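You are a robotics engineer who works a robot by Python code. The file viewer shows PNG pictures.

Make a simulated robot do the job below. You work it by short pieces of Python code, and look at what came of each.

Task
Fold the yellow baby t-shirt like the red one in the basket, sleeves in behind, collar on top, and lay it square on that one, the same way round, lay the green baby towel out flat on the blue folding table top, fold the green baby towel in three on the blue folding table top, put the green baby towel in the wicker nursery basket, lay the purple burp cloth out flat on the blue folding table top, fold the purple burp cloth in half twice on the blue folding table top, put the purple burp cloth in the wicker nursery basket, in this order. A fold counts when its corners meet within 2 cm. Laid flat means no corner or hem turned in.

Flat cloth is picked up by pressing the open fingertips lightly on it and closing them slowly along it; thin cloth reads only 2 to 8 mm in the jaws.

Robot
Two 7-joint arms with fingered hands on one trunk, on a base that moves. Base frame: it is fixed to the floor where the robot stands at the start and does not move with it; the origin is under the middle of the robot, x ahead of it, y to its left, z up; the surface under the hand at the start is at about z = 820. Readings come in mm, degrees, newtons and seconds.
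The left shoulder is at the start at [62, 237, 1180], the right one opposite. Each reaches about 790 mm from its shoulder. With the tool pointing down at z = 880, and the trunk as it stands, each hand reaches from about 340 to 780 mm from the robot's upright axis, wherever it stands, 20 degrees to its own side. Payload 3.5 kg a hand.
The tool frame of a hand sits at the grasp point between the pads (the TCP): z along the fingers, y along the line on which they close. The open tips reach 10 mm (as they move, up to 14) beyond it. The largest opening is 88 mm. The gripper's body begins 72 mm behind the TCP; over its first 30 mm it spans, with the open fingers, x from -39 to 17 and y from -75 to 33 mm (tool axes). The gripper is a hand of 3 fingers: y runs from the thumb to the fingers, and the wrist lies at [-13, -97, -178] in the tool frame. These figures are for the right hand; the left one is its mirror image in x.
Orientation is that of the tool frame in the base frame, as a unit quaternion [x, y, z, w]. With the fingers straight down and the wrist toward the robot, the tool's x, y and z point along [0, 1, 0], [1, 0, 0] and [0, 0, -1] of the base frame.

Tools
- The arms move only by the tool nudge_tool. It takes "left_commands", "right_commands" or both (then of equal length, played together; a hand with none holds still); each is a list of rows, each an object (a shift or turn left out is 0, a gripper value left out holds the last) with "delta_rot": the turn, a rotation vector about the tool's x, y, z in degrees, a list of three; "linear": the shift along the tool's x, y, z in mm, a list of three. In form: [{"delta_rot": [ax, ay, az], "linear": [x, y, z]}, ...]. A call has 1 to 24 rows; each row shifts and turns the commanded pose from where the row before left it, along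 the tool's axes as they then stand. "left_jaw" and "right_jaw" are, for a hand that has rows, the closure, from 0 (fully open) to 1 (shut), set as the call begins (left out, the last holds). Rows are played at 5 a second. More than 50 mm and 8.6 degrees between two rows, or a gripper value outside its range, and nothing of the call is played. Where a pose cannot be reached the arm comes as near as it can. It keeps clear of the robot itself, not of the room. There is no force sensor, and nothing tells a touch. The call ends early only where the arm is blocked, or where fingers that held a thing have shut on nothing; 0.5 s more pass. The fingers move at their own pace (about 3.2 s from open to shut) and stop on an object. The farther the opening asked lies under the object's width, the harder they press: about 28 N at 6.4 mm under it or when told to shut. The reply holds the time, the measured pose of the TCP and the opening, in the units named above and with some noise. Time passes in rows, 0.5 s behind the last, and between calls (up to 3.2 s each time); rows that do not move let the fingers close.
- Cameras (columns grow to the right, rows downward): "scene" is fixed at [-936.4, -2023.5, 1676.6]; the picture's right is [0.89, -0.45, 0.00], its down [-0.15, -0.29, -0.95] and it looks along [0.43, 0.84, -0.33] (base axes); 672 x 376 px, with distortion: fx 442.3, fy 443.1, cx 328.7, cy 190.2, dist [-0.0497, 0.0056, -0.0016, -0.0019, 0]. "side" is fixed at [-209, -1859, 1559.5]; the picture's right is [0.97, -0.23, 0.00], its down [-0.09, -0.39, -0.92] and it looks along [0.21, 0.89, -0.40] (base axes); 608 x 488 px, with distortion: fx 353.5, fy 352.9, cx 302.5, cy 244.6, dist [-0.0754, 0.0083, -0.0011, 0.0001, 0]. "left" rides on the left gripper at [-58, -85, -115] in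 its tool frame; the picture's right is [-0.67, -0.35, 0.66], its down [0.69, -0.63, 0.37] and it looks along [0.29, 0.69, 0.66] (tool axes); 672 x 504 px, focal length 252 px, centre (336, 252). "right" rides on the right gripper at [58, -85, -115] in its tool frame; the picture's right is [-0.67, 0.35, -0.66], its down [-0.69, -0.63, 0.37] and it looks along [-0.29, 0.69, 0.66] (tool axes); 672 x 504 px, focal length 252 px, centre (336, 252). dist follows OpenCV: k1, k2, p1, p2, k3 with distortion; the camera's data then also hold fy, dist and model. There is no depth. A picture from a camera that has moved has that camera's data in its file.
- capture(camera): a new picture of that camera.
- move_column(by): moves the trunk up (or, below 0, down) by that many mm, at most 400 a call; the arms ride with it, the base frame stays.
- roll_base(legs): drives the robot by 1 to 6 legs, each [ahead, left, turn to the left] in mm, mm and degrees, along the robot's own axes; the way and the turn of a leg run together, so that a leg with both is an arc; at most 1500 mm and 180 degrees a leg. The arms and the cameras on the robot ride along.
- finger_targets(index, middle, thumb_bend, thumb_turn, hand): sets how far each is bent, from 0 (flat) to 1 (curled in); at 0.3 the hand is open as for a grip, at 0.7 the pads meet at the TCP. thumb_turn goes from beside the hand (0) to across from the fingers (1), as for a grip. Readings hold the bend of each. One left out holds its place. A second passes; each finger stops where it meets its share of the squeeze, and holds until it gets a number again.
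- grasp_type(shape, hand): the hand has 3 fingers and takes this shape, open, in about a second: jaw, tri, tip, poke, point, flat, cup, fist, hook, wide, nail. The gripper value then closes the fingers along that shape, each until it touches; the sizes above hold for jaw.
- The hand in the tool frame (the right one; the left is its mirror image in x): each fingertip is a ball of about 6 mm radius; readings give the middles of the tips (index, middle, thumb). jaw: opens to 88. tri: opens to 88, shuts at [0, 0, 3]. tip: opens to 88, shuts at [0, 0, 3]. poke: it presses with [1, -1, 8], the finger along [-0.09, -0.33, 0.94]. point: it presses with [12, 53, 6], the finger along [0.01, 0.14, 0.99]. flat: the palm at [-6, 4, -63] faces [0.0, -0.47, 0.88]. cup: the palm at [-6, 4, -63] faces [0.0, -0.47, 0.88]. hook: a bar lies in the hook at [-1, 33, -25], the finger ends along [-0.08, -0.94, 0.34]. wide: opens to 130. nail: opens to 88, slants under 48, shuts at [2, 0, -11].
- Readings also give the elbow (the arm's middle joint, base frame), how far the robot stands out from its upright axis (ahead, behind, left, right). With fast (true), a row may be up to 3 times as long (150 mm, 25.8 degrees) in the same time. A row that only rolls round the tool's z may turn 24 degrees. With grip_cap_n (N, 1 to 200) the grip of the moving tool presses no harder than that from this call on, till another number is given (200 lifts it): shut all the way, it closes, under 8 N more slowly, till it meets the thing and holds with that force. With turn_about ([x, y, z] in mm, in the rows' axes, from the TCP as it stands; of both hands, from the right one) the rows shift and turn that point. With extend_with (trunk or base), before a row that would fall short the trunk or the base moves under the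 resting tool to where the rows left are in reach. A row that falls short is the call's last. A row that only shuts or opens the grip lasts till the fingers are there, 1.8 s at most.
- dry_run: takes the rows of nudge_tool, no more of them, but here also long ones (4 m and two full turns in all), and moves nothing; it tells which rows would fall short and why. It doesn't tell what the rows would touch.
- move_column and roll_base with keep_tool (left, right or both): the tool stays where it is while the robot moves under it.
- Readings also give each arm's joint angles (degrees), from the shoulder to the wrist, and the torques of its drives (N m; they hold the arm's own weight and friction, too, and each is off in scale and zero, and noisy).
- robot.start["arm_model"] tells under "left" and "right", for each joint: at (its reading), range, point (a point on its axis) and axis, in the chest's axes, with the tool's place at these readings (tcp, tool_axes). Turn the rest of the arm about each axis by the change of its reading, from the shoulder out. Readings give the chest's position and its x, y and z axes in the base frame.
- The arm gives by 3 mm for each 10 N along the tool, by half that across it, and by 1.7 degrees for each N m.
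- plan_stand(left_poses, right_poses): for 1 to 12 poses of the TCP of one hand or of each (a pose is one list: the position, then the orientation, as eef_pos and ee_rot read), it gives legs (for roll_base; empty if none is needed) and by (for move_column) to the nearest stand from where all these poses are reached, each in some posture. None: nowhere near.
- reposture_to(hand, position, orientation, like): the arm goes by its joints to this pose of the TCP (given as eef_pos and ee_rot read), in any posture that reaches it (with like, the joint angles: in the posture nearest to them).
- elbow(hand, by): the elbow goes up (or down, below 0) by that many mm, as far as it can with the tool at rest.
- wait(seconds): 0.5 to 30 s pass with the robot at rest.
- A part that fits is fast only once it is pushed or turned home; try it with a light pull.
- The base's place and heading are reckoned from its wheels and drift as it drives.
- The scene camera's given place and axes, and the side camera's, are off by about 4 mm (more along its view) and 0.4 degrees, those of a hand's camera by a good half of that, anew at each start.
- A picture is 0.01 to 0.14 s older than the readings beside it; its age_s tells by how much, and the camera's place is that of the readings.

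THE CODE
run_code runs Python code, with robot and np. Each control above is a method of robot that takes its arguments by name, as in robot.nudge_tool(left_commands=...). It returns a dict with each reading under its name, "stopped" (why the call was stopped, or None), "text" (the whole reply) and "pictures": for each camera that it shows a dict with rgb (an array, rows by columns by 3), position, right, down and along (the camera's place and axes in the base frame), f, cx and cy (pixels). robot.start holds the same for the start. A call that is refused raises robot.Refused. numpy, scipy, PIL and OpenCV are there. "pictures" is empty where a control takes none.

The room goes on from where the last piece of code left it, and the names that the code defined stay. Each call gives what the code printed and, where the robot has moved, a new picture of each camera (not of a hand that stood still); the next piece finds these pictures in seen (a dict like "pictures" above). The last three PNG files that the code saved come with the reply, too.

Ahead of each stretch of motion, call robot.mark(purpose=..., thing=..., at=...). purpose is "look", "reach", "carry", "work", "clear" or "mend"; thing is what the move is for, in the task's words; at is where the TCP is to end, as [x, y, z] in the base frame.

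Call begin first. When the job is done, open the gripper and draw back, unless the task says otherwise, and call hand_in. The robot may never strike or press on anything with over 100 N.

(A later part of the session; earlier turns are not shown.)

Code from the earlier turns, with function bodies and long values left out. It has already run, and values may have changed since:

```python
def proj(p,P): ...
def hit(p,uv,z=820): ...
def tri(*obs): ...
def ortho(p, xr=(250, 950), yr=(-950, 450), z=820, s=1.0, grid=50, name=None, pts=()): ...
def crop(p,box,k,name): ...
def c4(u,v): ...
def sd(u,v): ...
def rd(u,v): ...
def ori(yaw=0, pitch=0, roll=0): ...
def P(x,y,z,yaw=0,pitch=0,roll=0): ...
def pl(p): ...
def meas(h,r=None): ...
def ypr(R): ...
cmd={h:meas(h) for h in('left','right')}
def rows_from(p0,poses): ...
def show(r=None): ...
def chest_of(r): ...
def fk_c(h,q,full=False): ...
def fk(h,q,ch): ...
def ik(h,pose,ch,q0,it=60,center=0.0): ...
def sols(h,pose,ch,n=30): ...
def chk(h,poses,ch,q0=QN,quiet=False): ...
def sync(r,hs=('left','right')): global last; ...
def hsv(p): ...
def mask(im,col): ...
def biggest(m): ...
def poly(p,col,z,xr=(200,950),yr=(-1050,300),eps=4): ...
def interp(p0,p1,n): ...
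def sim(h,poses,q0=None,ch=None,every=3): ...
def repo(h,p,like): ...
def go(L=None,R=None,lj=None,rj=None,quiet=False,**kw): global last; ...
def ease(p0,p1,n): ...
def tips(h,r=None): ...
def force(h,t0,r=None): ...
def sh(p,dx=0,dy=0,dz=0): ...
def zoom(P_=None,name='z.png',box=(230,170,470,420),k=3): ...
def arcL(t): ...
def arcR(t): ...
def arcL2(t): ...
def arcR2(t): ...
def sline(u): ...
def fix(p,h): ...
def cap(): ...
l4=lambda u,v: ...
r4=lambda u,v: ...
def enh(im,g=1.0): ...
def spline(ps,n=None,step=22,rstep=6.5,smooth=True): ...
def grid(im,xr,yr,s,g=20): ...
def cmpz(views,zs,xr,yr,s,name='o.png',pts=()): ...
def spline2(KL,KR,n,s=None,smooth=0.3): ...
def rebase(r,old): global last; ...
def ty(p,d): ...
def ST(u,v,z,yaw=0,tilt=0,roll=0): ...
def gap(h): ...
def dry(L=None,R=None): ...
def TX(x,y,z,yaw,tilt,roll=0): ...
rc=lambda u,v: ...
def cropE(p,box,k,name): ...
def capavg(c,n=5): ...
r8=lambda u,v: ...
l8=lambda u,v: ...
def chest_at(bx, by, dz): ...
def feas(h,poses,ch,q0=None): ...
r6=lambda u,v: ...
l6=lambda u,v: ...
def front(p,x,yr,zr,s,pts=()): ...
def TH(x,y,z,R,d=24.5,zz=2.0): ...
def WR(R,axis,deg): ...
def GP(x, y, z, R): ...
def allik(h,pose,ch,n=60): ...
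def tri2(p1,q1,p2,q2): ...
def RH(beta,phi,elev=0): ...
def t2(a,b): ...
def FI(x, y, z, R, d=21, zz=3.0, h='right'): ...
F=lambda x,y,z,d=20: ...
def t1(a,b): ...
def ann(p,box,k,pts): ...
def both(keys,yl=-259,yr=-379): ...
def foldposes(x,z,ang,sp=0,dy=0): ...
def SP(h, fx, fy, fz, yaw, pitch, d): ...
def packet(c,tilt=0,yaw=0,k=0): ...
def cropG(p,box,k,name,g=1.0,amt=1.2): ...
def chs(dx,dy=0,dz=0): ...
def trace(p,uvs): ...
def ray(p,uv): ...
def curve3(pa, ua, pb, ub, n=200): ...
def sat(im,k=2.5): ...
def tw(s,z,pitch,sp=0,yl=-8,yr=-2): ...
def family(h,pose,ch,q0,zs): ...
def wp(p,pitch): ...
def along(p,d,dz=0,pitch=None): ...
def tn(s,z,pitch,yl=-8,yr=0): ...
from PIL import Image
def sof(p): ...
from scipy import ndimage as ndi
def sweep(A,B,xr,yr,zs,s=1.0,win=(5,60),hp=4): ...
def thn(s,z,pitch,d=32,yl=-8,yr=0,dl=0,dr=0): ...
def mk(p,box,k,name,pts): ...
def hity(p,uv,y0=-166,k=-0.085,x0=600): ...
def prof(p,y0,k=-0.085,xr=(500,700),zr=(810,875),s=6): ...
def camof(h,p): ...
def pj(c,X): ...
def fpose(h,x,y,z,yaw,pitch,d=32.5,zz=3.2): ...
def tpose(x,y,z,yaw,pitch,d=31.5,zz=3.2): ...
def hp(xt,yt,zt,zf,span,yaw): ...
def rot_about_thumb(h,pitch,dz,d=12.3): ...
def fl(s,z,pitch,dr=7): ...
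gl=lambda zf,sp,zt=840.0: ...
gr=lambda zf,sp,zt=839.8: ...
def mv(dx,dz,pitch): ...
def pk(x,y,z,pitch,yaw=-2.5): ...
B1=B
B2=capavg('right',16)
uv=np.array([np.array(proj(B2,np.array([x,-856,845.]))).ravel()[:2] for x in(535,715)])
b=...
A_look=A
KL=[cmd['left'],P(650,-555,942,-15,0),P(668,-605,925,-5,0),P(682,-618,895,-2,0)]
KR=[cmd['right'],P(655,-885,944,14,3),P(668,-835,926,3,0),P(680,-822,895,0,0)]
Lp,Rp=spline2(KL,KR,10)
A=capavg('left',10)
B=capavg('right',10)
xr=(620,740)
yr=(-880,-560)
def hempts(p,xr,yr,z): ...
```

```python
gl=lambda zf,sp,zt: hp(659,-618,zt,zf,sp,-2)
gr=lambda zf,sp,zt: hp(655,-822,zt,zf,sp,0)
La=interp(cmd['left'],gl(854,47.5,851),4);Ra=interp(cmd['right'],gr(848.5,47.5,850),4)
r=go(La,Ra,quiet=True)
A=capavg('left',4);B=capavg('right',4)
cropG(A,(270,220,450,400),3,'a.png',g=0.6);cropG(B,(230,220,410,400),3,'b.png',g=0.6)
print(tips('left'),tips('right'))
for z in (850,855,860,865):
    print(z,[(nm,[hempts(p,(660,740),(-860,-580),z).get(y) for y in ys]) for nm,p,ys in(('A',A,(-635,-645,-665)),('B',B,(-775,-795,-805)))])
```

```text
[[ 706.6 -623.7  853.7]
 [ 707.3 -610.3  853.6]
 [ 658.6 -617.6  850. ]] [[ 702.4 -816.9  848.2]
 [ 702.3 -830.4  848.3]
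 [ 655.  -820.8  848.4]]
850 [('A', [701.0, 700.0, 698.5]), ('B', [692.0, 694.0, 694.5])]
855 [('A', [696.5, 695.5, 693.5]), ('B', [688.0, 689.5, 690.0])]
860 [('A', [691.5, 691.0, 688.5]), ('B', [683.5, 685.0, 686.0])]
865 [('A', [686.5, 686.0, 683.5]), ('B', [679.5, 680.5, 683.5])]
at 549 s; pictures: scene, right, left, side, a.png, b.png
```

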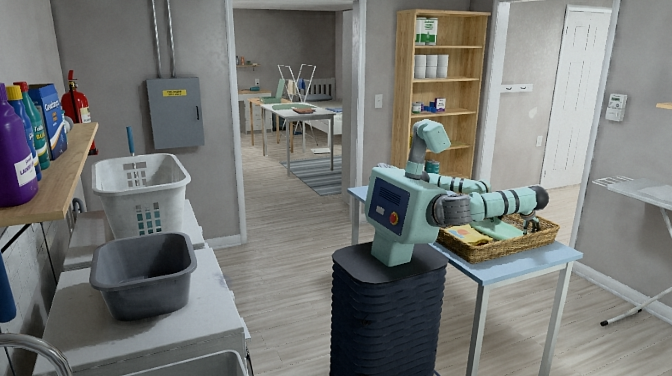

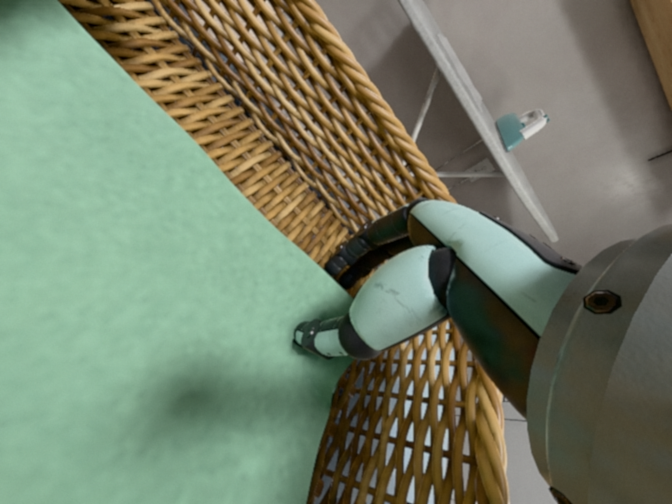

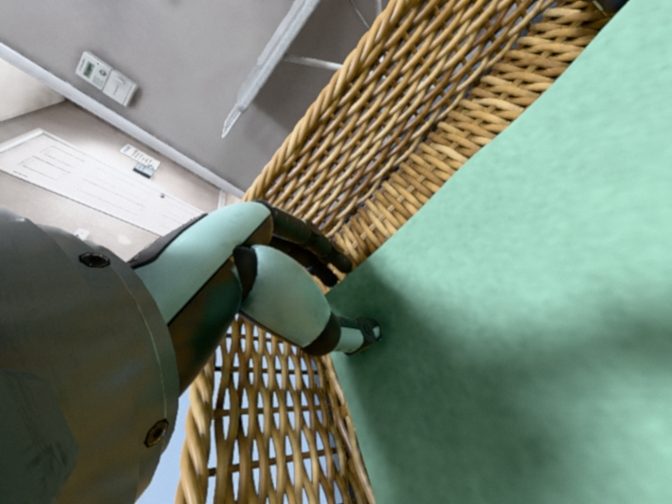

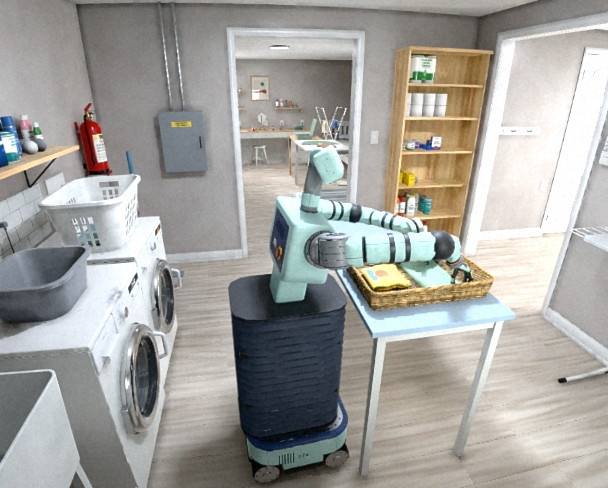

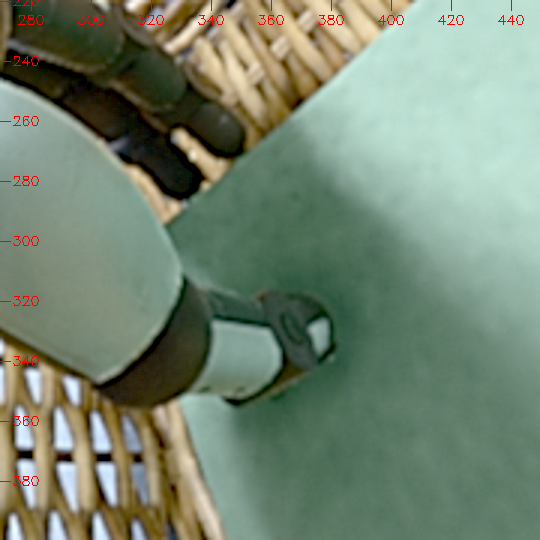

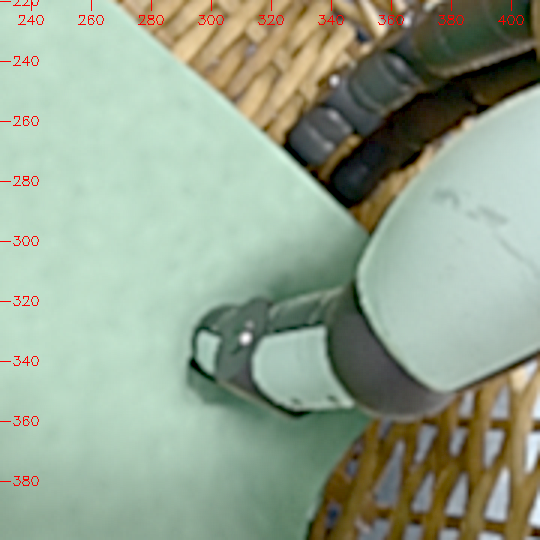

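```python
r=go([gl(851,47.5,850.5),gl(849.5,47.5,850)],[gr(848.5,47.5,849.5)]*2,quiet=True)
sch=[(0,44,0),(0,39,0),(2,33.5,0),(6,28,0.5),(8.5,23,1.5),(9,18,3),(9,14,4.5),(9,13,5),(9,13,5)]
Lb=[gl(849.5+a,sp,850+b) for a,sp,b in sch];Rb=[gr(848.5+a,sp,849.5+b) for a,sp,b in sch]
print([round(ypr(p[1])[1]) for p in Lb])
r=go(Lb,Rb,lj=1,rj=1,quiet=True,grip_cap_n=10)
print(gap('left'),gap('right'),tips('left'),tips('right'))
L2=wp(sh(cmd['left'],dx=-8,dz=40),2);R2=wp(sh(cmd['right'],dx=-8,dz=40),2)
r=go(interp(cmd['left'],L2,5),interp(cmd['right'],R2,5))
print(gap('left'),gap('right'))
A=capavg('left',6);B=capavg('right',6);S=capavg('side',10);C=capavg('scene',10)
cropG(A,(250,200,470,420),3,'a.png',g=0.7);cropG(B,(210,200,430,420),3,'b.png',g=0.6);mk(S,(390,235,490,305),11,'s.png',[])
```

```text
[1, 1, 4, 12, 19, 21, 20, 20, 20]
14.4 13.4 [[ 668.1 -624.2  856.1]
 [ 667.9 -609.5  855.6]
 [ 654.6 -617.3  850.3]] [[ 664.4 -817.4  856.1]
 [ 663.9 -830.8  855.4]
 [ 651.2 -821.9  852.3]]
t 553.8 stopped None base [16.5, -708.1, 0.4] chest [48.2, -708.1, 1106.8]
  left [ 656.8 -618.3  898.7] [-2.2  2.  -0.2] err [ 0.4 -0.1 -0.6] w 0.0 q [ 81.  41. -61.  87.  71. -88.  87.] elb [382.0, -368.0, 1058.0]
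  right [ 652.1 -821.6  897.7] [ 0.2  2.  -0.1] err [-0.4  0.4 -0.8] w 0.0 q [ 108.   50. -103.   91.   78.  -62.   98.] elb [384.0, -1047.0, 1183.0]
14.9 10.6
at 554 s; pictures: scene, right, left, side, a.png, b.png, s.png
```

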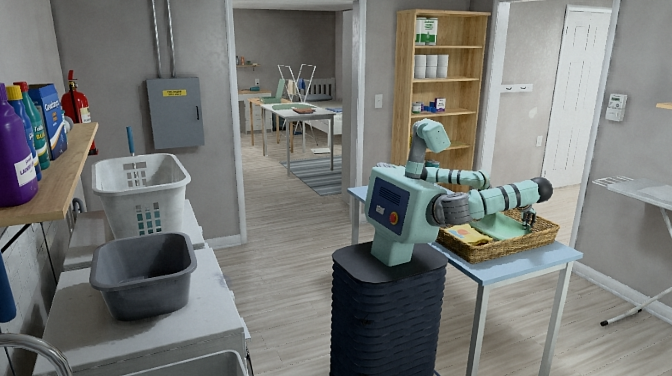

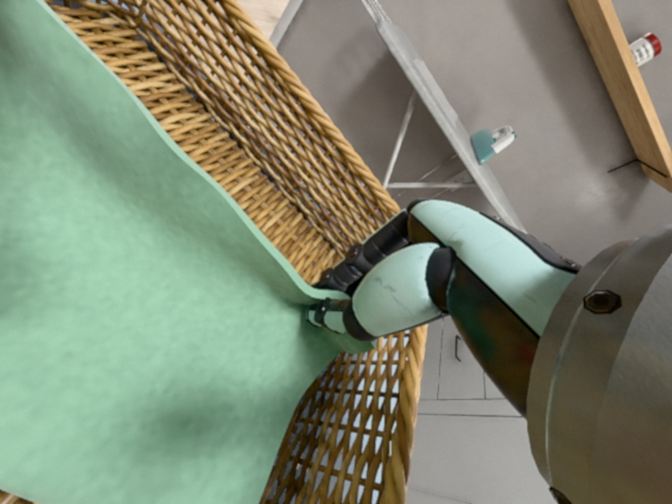

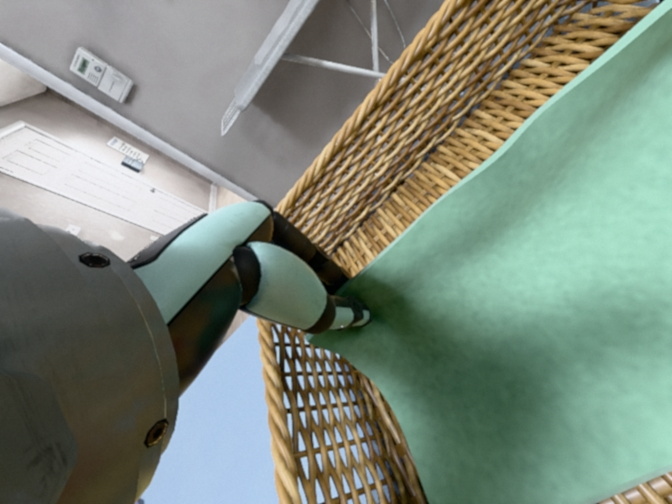

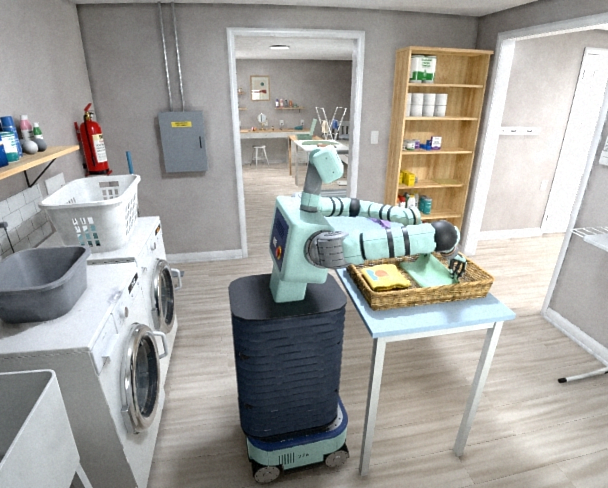

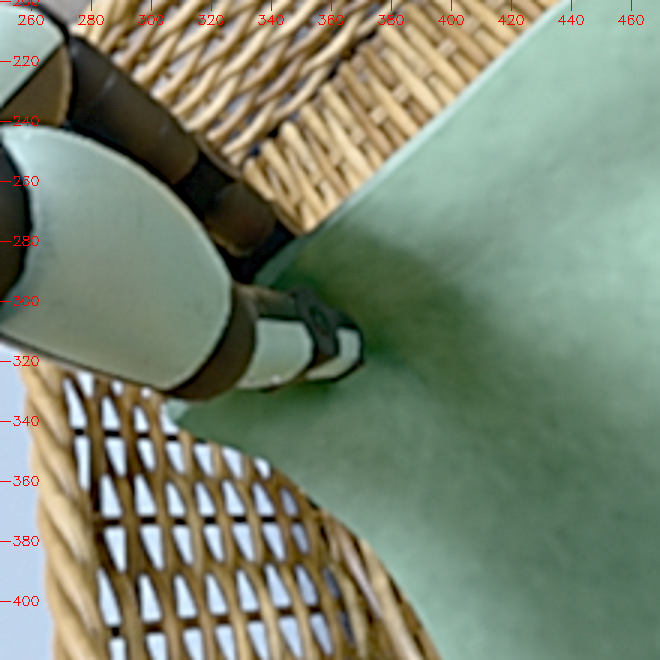

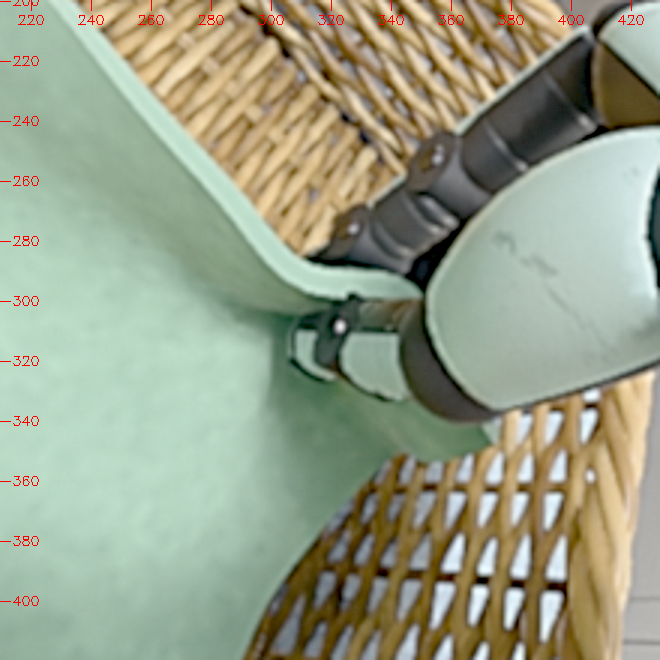

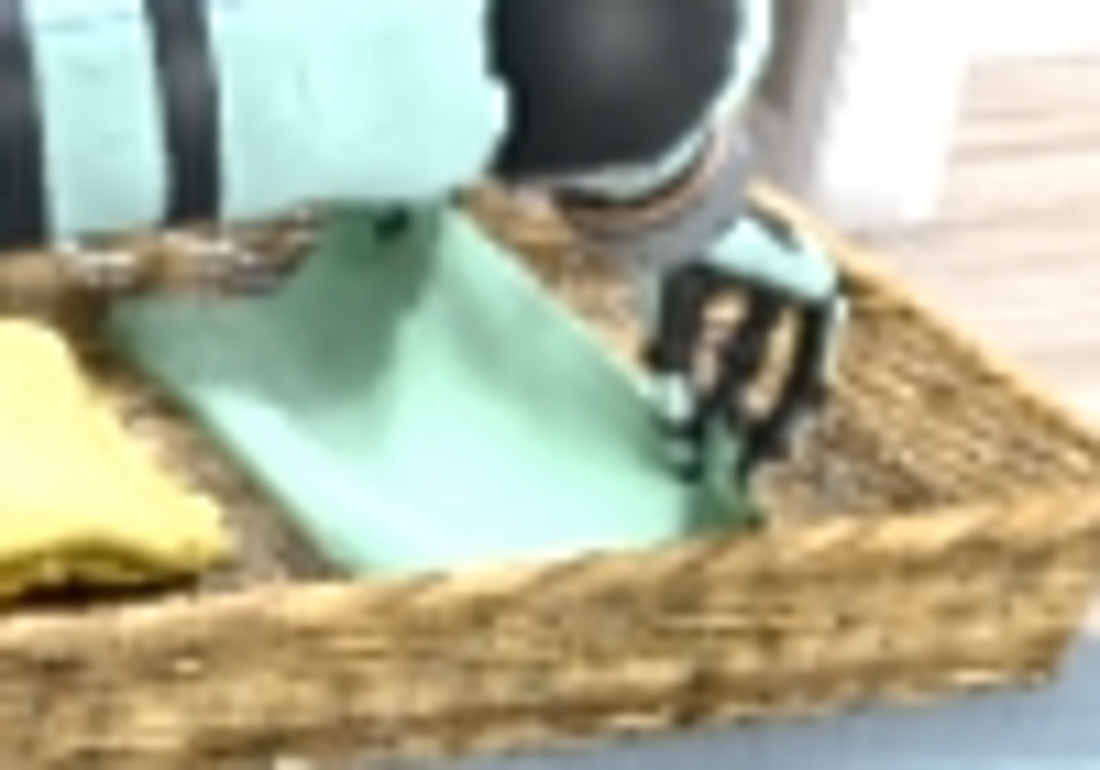

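```python
def fb(x,z,pitch,dxr=-4): return P(x,-618+(657-x)*0.03,z,-2,pitch),P(x+dxr,-822+(657-x)*0.03,z,0,pitch)
keys=[fb(640,920,-8),fb(616,940,-20)]
Lp,Rp=spline2([cmd['left']]+[k[0] for k in keys],[cmd['right']]+[k[1] for k in keys],6)
r=go(Lp,Rp)
print(gap('left'),gap('right'))
A=capavg('left',6);B=capavg('right',6);S=capavg('side',10);C=capavg('scene',10)
xr=(500,760);yr=(-900,-540)
Image.fromarray(np.vstack([grid(ortho(p,xr,yr,840,2.2,0),xr,yr,2.2,20) for p in (A,B)]).astype(np.uint8)).save('o.png')
mk(S,(390,225,490,305),11,'s.png',[])
```

```text
t 556.2 stopped None base [16.5, -708.1, 0.4] chest [48.4, -708.0, 1106.8]
  left [ 616.2 -616.6  938.8] [ -2.1 -20.   -0.1] err [ 0.2  0.2 -1.2] w 0.0 q [  90.   39.  -60.   77.  104. -107.   86.] elb [394.0, -389.0, 1101.0]
  right [ 612.  -820.7  939.2] [  0.1 -19.8  -0.1] err [ 0.   0.1 -0.8] w 0.0 q [112.  49. -99.  82. 117. -77.  78.] elb [382.0, -1036.0, 1205.0]
15.7 10.4
at 556 s; pictures: scene, right, left, side, o.png, s.png
```

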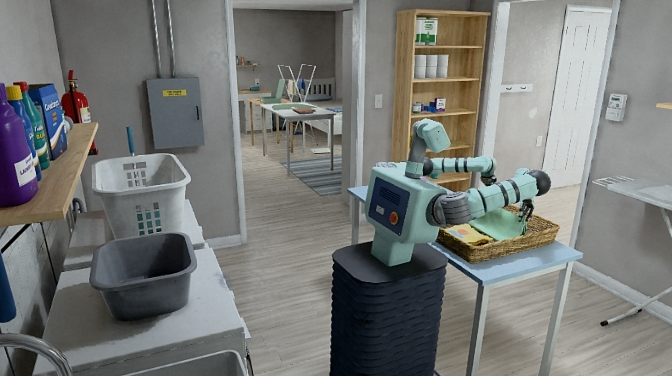

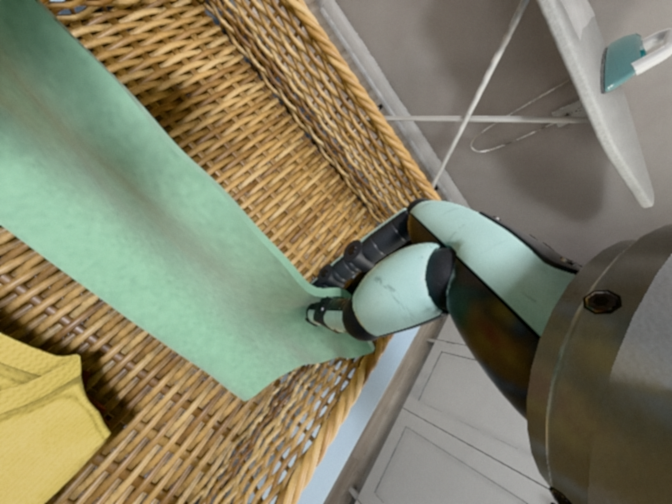

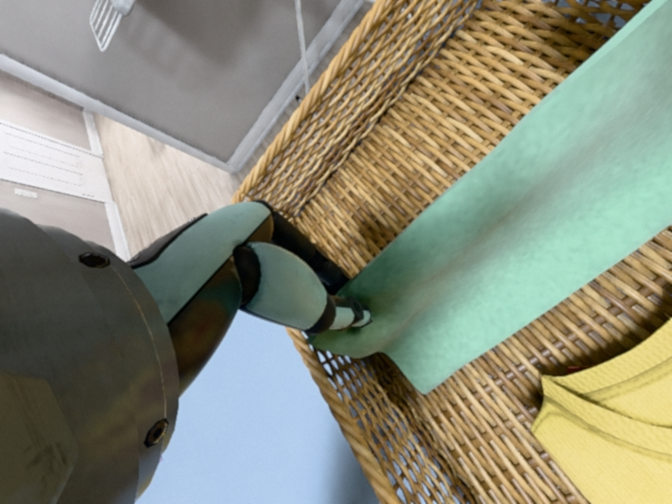

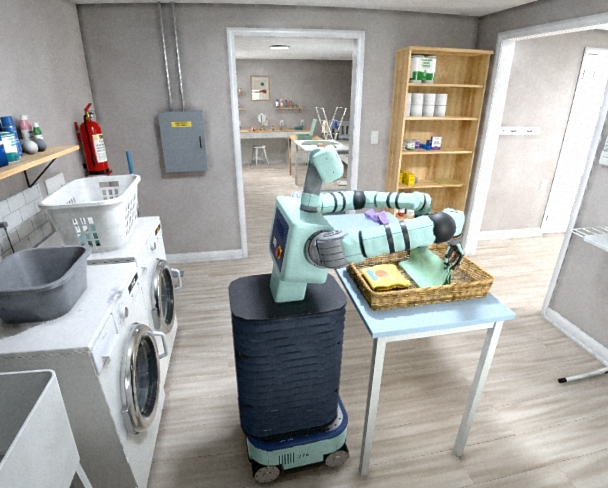

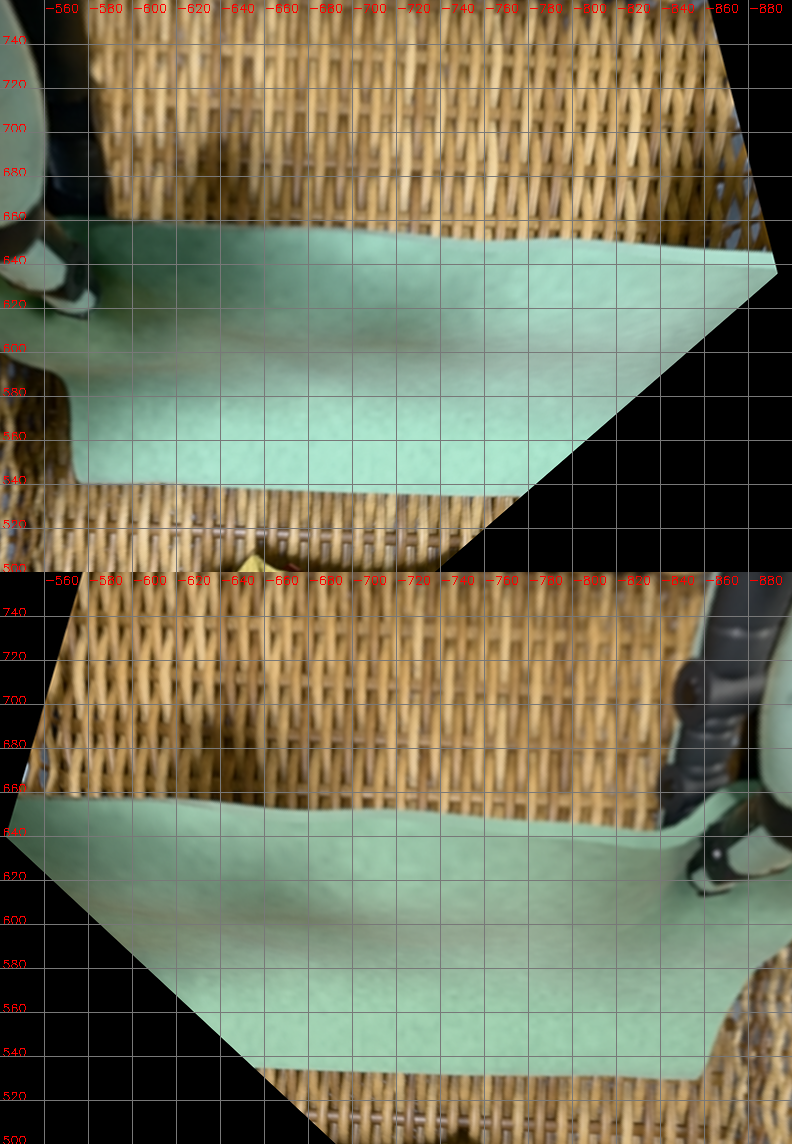

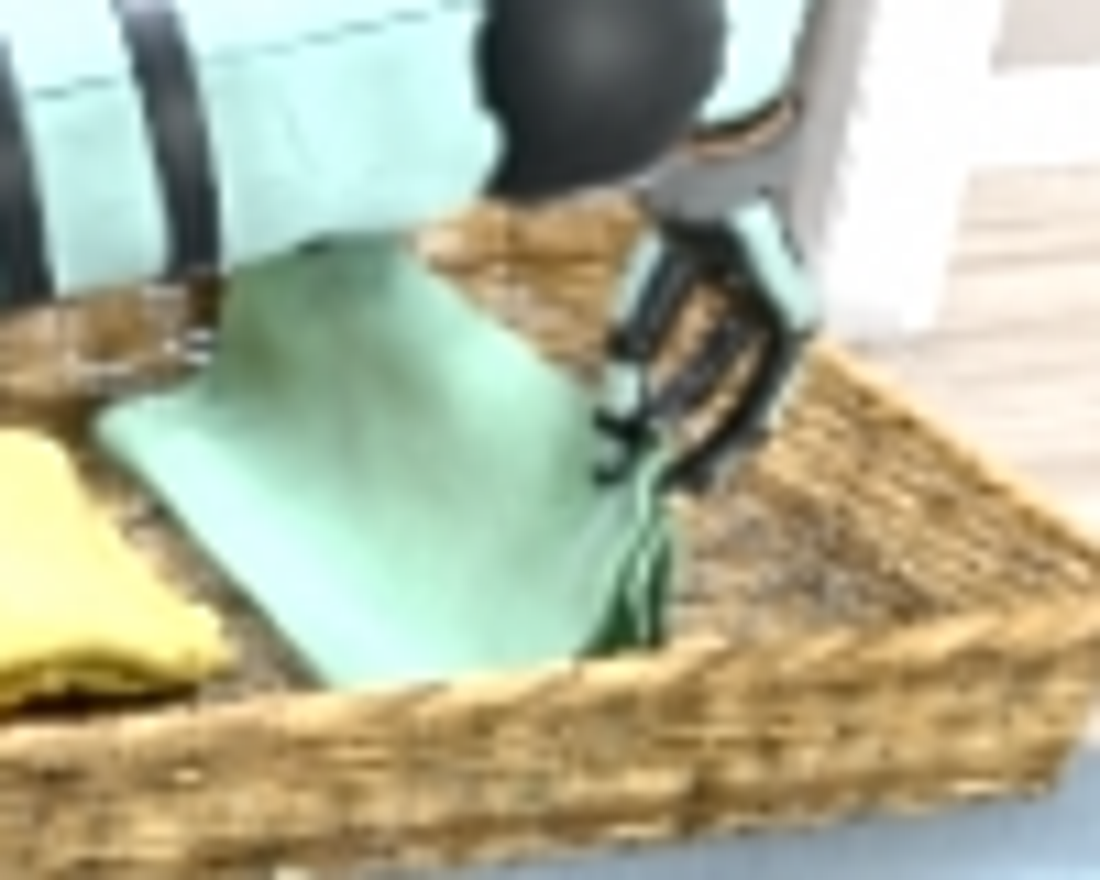

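```python
robot.mark(purpose='mend',thing='green baby towel: lay the edge back',at=[658,-822,852])
keys=[fb(640,918,-12),fb(656,888,-6),fb(662,853,0)]
Lp,Rp=spline2([cmd['left']]+[k[0] for k in keys],[cmd['right']]+[k[1] for k in keys],10)
r=go(Lp,Rp,quiet=True)
print(tips('left'),tips('right'))
keys=[fb(667,853,-2),fb(675,853,-4),fb(682,854,-5),fb(684,857,-5)]
La,Ra=spline2([cmd['left']]+[k[0] for k in keys],[cmd['right']]+[k[1] for k in keys],8)
KL=[keys[-1][0],P(683,-619,890,-2,-3),P(672,-612,925,-4,0),P(660,-600,936,-8,0)]
KR=[keys[-1][1],P(679,-823,890,0,-3),P(668,-850,936,9,0),P(648,-938,932,28,4)]
Lb,Rb=spline2(KL,KR,12)
r=go(La+Lb,Ra+Rb,lj=0.55,rj=0.55)
B2=capavg('right',16)
print(B2['position'])
uv=np.array([np.array(proj(B2,np.array([x,-856,845.]))).ravel()[:2] for x in(530,715)])
b=(max(0,int(uv[:,0].min())-15),max(0,int(uv[:,1].min())-25),min(672,int(uv[:,0].max())+15),min(504,int(uv[:,1].max())+25));print(b)
cropG(B2,b,5,'b.png',g=0.5)
Image.fromarray(prof(B2,-855,-0.0,xr=(525,725),zr=(810,885))).save('p.png')
```

```text
[[ 664.3 -619.8  851. ]
 [ 665.3 -609.2  848.8]
 [ 649.8 -615.1  849.3]] [[ 657.4 -814.4  850.6]
 [ 657.8 -830.9  850.6]
 [ 647.2 -821.1  851.3]]
t 563.4 stopped None base [16.5, -708.1, 0.4] chest [49.0, -708.4, 1104.4]
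  left [ 660.6 -599.5  935.1] [-8.  -0.   0.2] err [ 0.6  0.5 -0.9] w 40.5 q [ 84.  45. -57.  86.  80. -88.  76.] elb [381.0, -354.0, 1077.0]
  right [ 648.4 -939.1  931. ] [28.1  4.2 -0. ] err [ 0.4 -1.1 -1. ] w 40.0 q [100.  73. -94.  92. 100. -40.  28.] elb [318.0, -1151.0, 1175.0]
[ 538.4 -931.4 1038.9]
(0, 204, 290, 307)
at 563 s; pictures: scene, right, left, side, b.png, p.png
```

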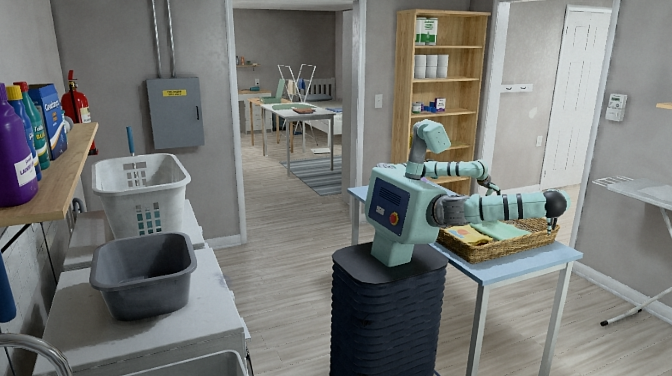

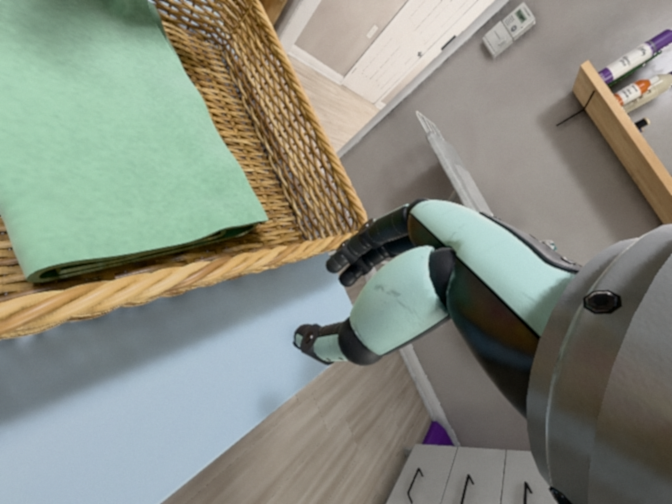

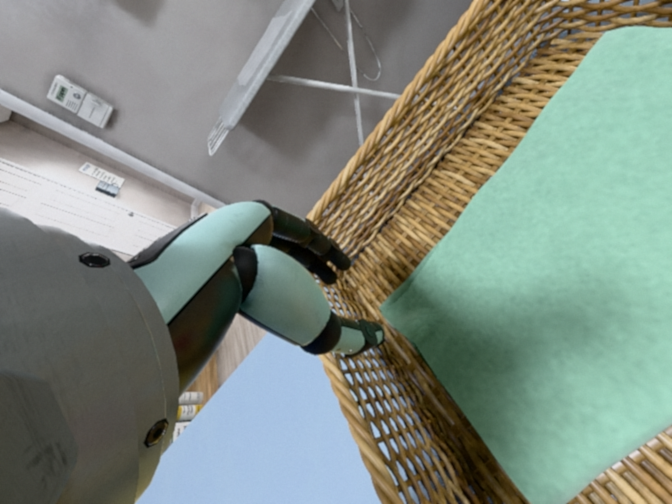

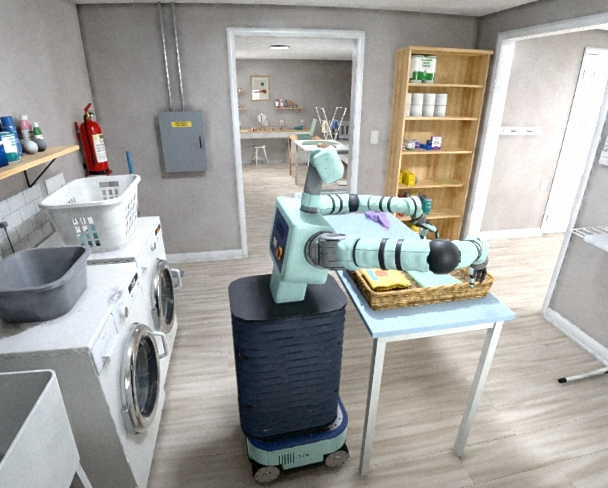

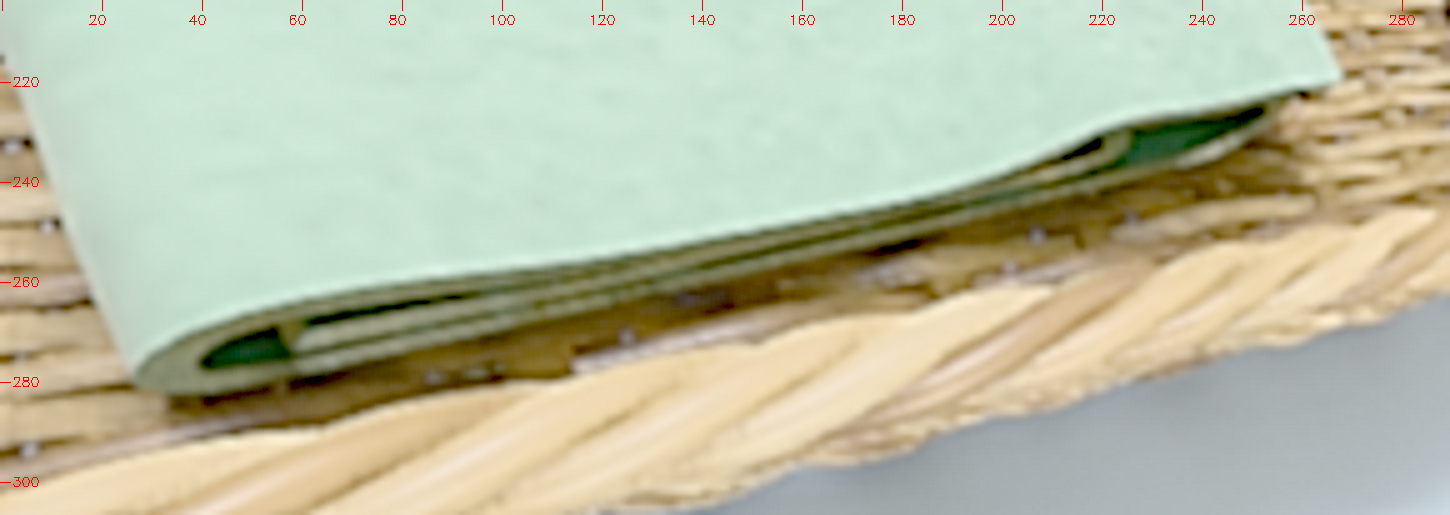

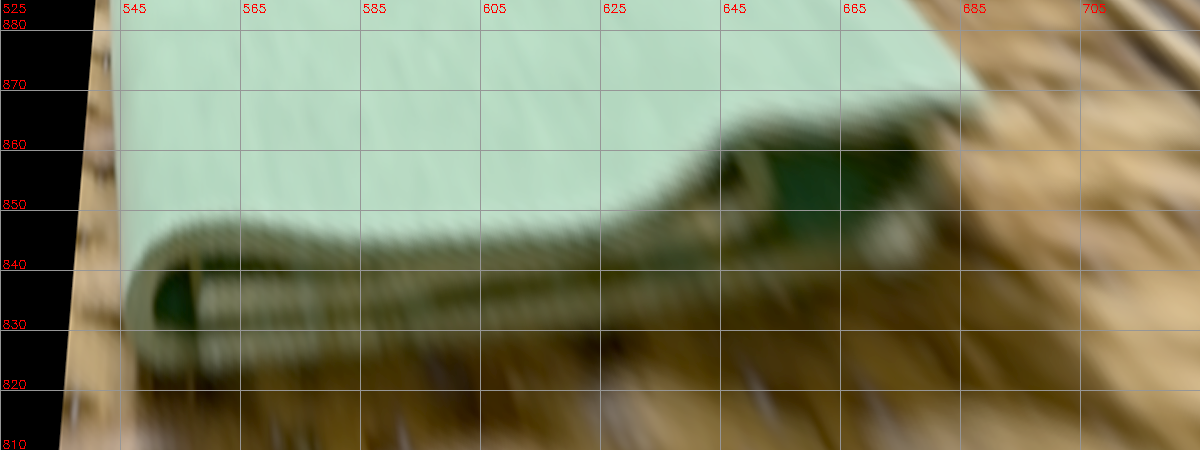

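```python
robot.mark(purpose='look',thing='green baby towel in the basket: left end',at=[650,-492,930])
Lp=spline([cmd['left'],P(655,-548,938,-18,2),P(650,-492,930,-30,5)],6)
Rp=spline([cmd['right'],P(650,-890,940,16,2),P(655,-835,940,4,0)],6)
r=go(Lp,Rp)
A=capavg('left',16);B=capavg('right',8);S=capavg('side',10)
uv=np.array([np.array(proj(A,np.array([x,-582,845.]))).ravel()[:2] for x in(535,715)])
b=(max(0,int(uv[:,0].min())-15),max(0,int(uv[:,1].min())-25),min(672,int(uv[:,0].max())+15),min(504,int(uv[:,1].max())+25));print(b)
cropG(A,b,5,'a.png',g=0.9)
Image.fromarray(prof(A,-581,-0.02,xr=(525,725),zr=(810,885))).save('p.png')
mk(S,(350,225,500,315),8,'s.png',[])
```

```text
t 565.8 stopped None base [16.5, -708.1, 0.5] chest [48.6, -707.5, 1105.2]
  left [ 650.5 -491.8  929.1] [-30.1   4.8  -0.2] err [ 0.5  0.2 -0.9] w 40.5 q [ 70.  62. -47.  90.  92. -67.  30.] elb [320.0, -265.0, 1065.0]
  right [ 655.3 -834.5  939.4] [ 3.9 -0.   0. ] err [ 0.3  0.5 -0.6] w 40.0 q [ 112.   54. -102.   90.   88.  -60.   85.] elb [373.0, -1060.0, 1204.0]
(385, 199, 672, 281)
at 566 s; pictures: scene, right, left, side, a.png, p.png, s.png
```

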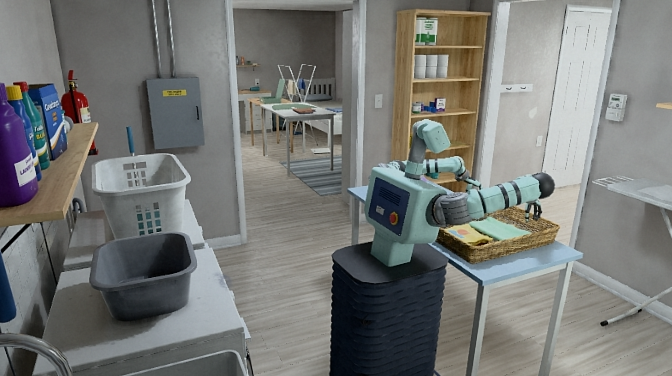

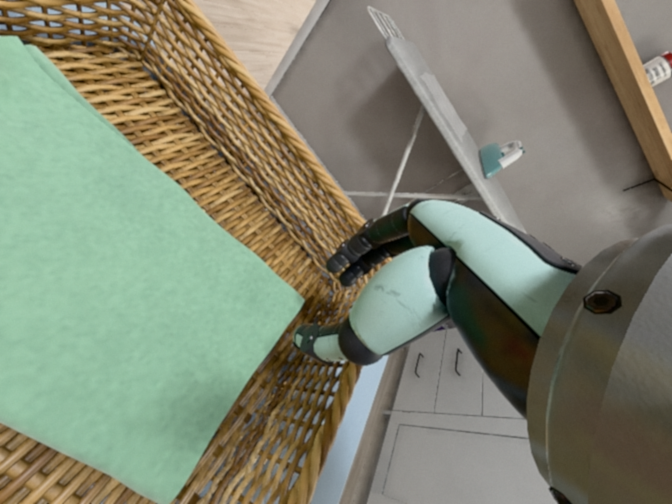

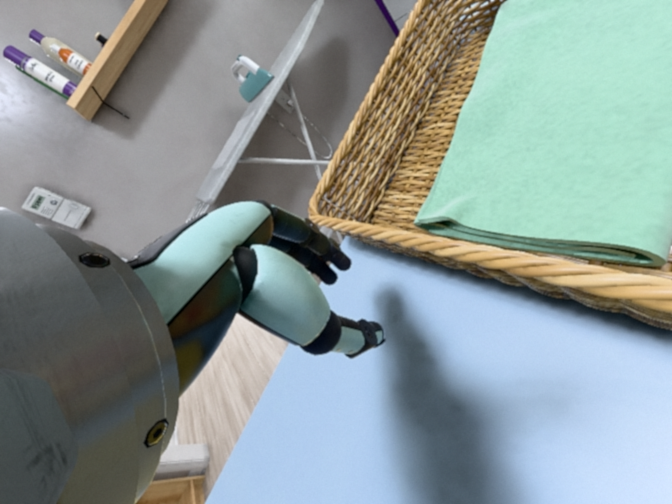

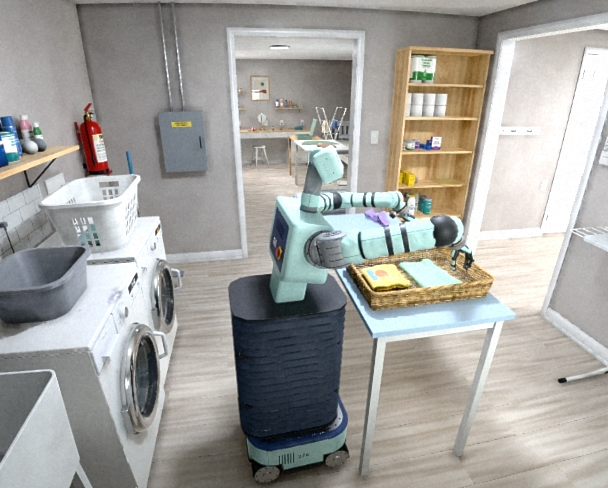

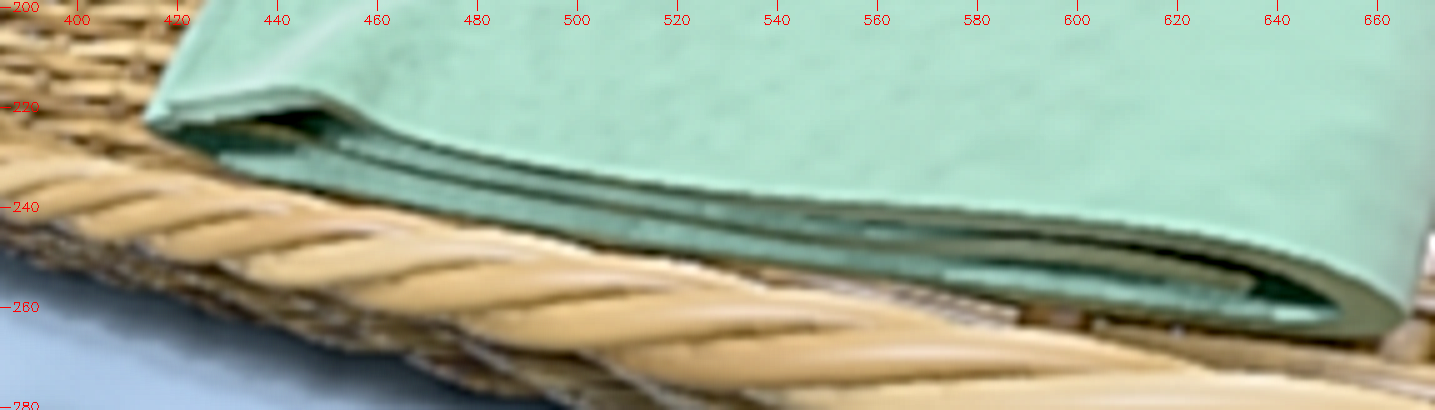

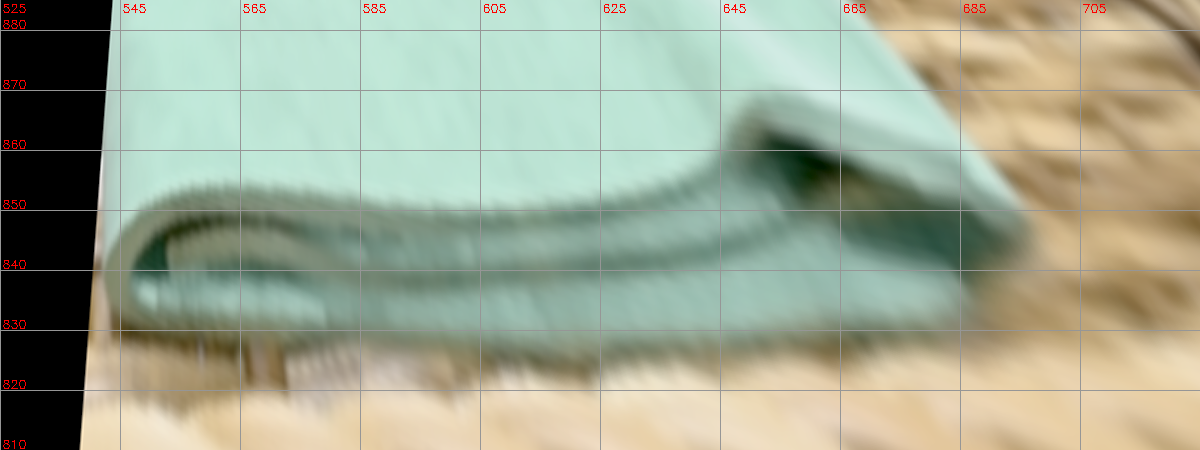

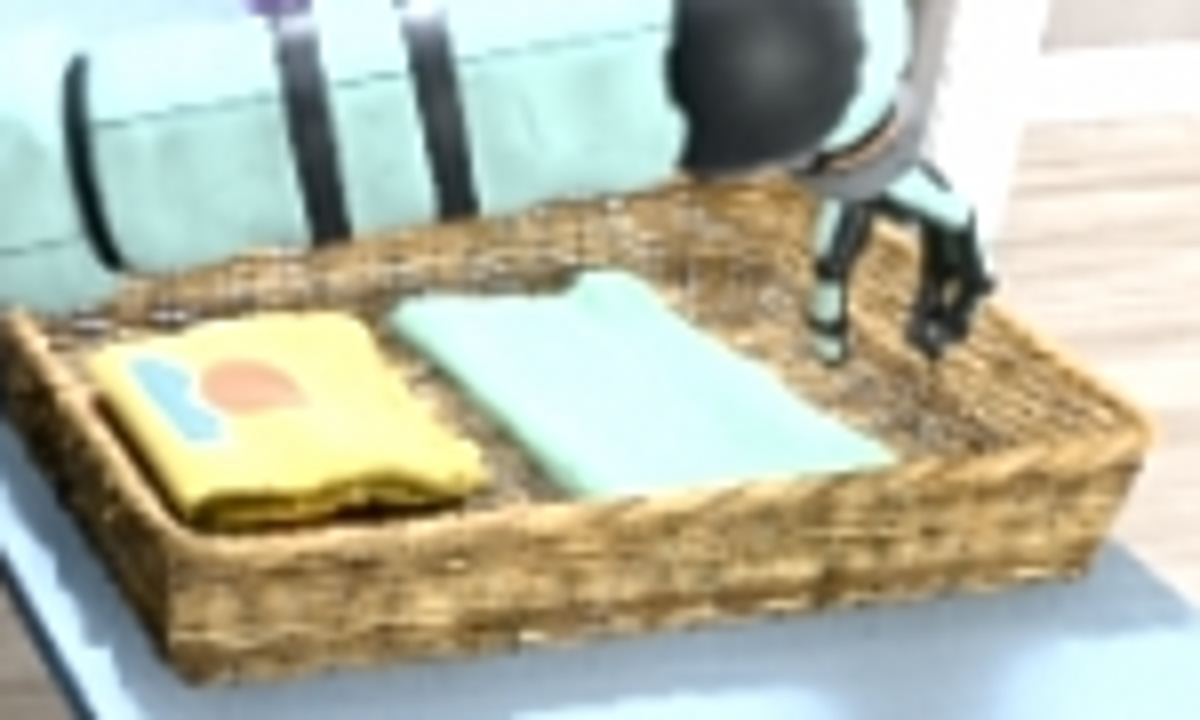

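```python
print('left leg',hit(S,(313,325),0))
robot.mark(purpose='reach',thing='purple burp cloth',at=[668,-147,939])
r=robot.roll_base(legs=[[5,688,0]]);last=r;sync(r);show(r)
A=capavg('left',10);B=capavg('right',10)
xr=(620,880);yr=(-180,220)
Image.fromarray(np.vstack([grid(ortho(p,xr,yr,828,2.5,0),xr,yr,2.5,20) for p in (A,B)]).astype(np.uint8)).save('o.png')
```

```text
left leg [349.8 159.4   0. ]
t 569.6 stopped None base [17.9, -29.5, 0.3] chest [51.7, -32.6, 1105.2]
  left [654.  181.1 929.4] [-30.3   5.1   0.1] err [0. 0. 0.] w 40.5 q [ 70.  62. -47.  90.  91. -66.  30.] elb [323.0, 411.0, 1065.0]
  right [ 657.9 -161.5  939.4] [3.8 0.  0.2] err [0. 0. 0.] w 40.0 q [ 112.   54. -102.   90.   88.  -60.   85.] elb [375.0, -385.0, 1204.0]
at 570 s; pictures: scene, right, left, side, o.png
```

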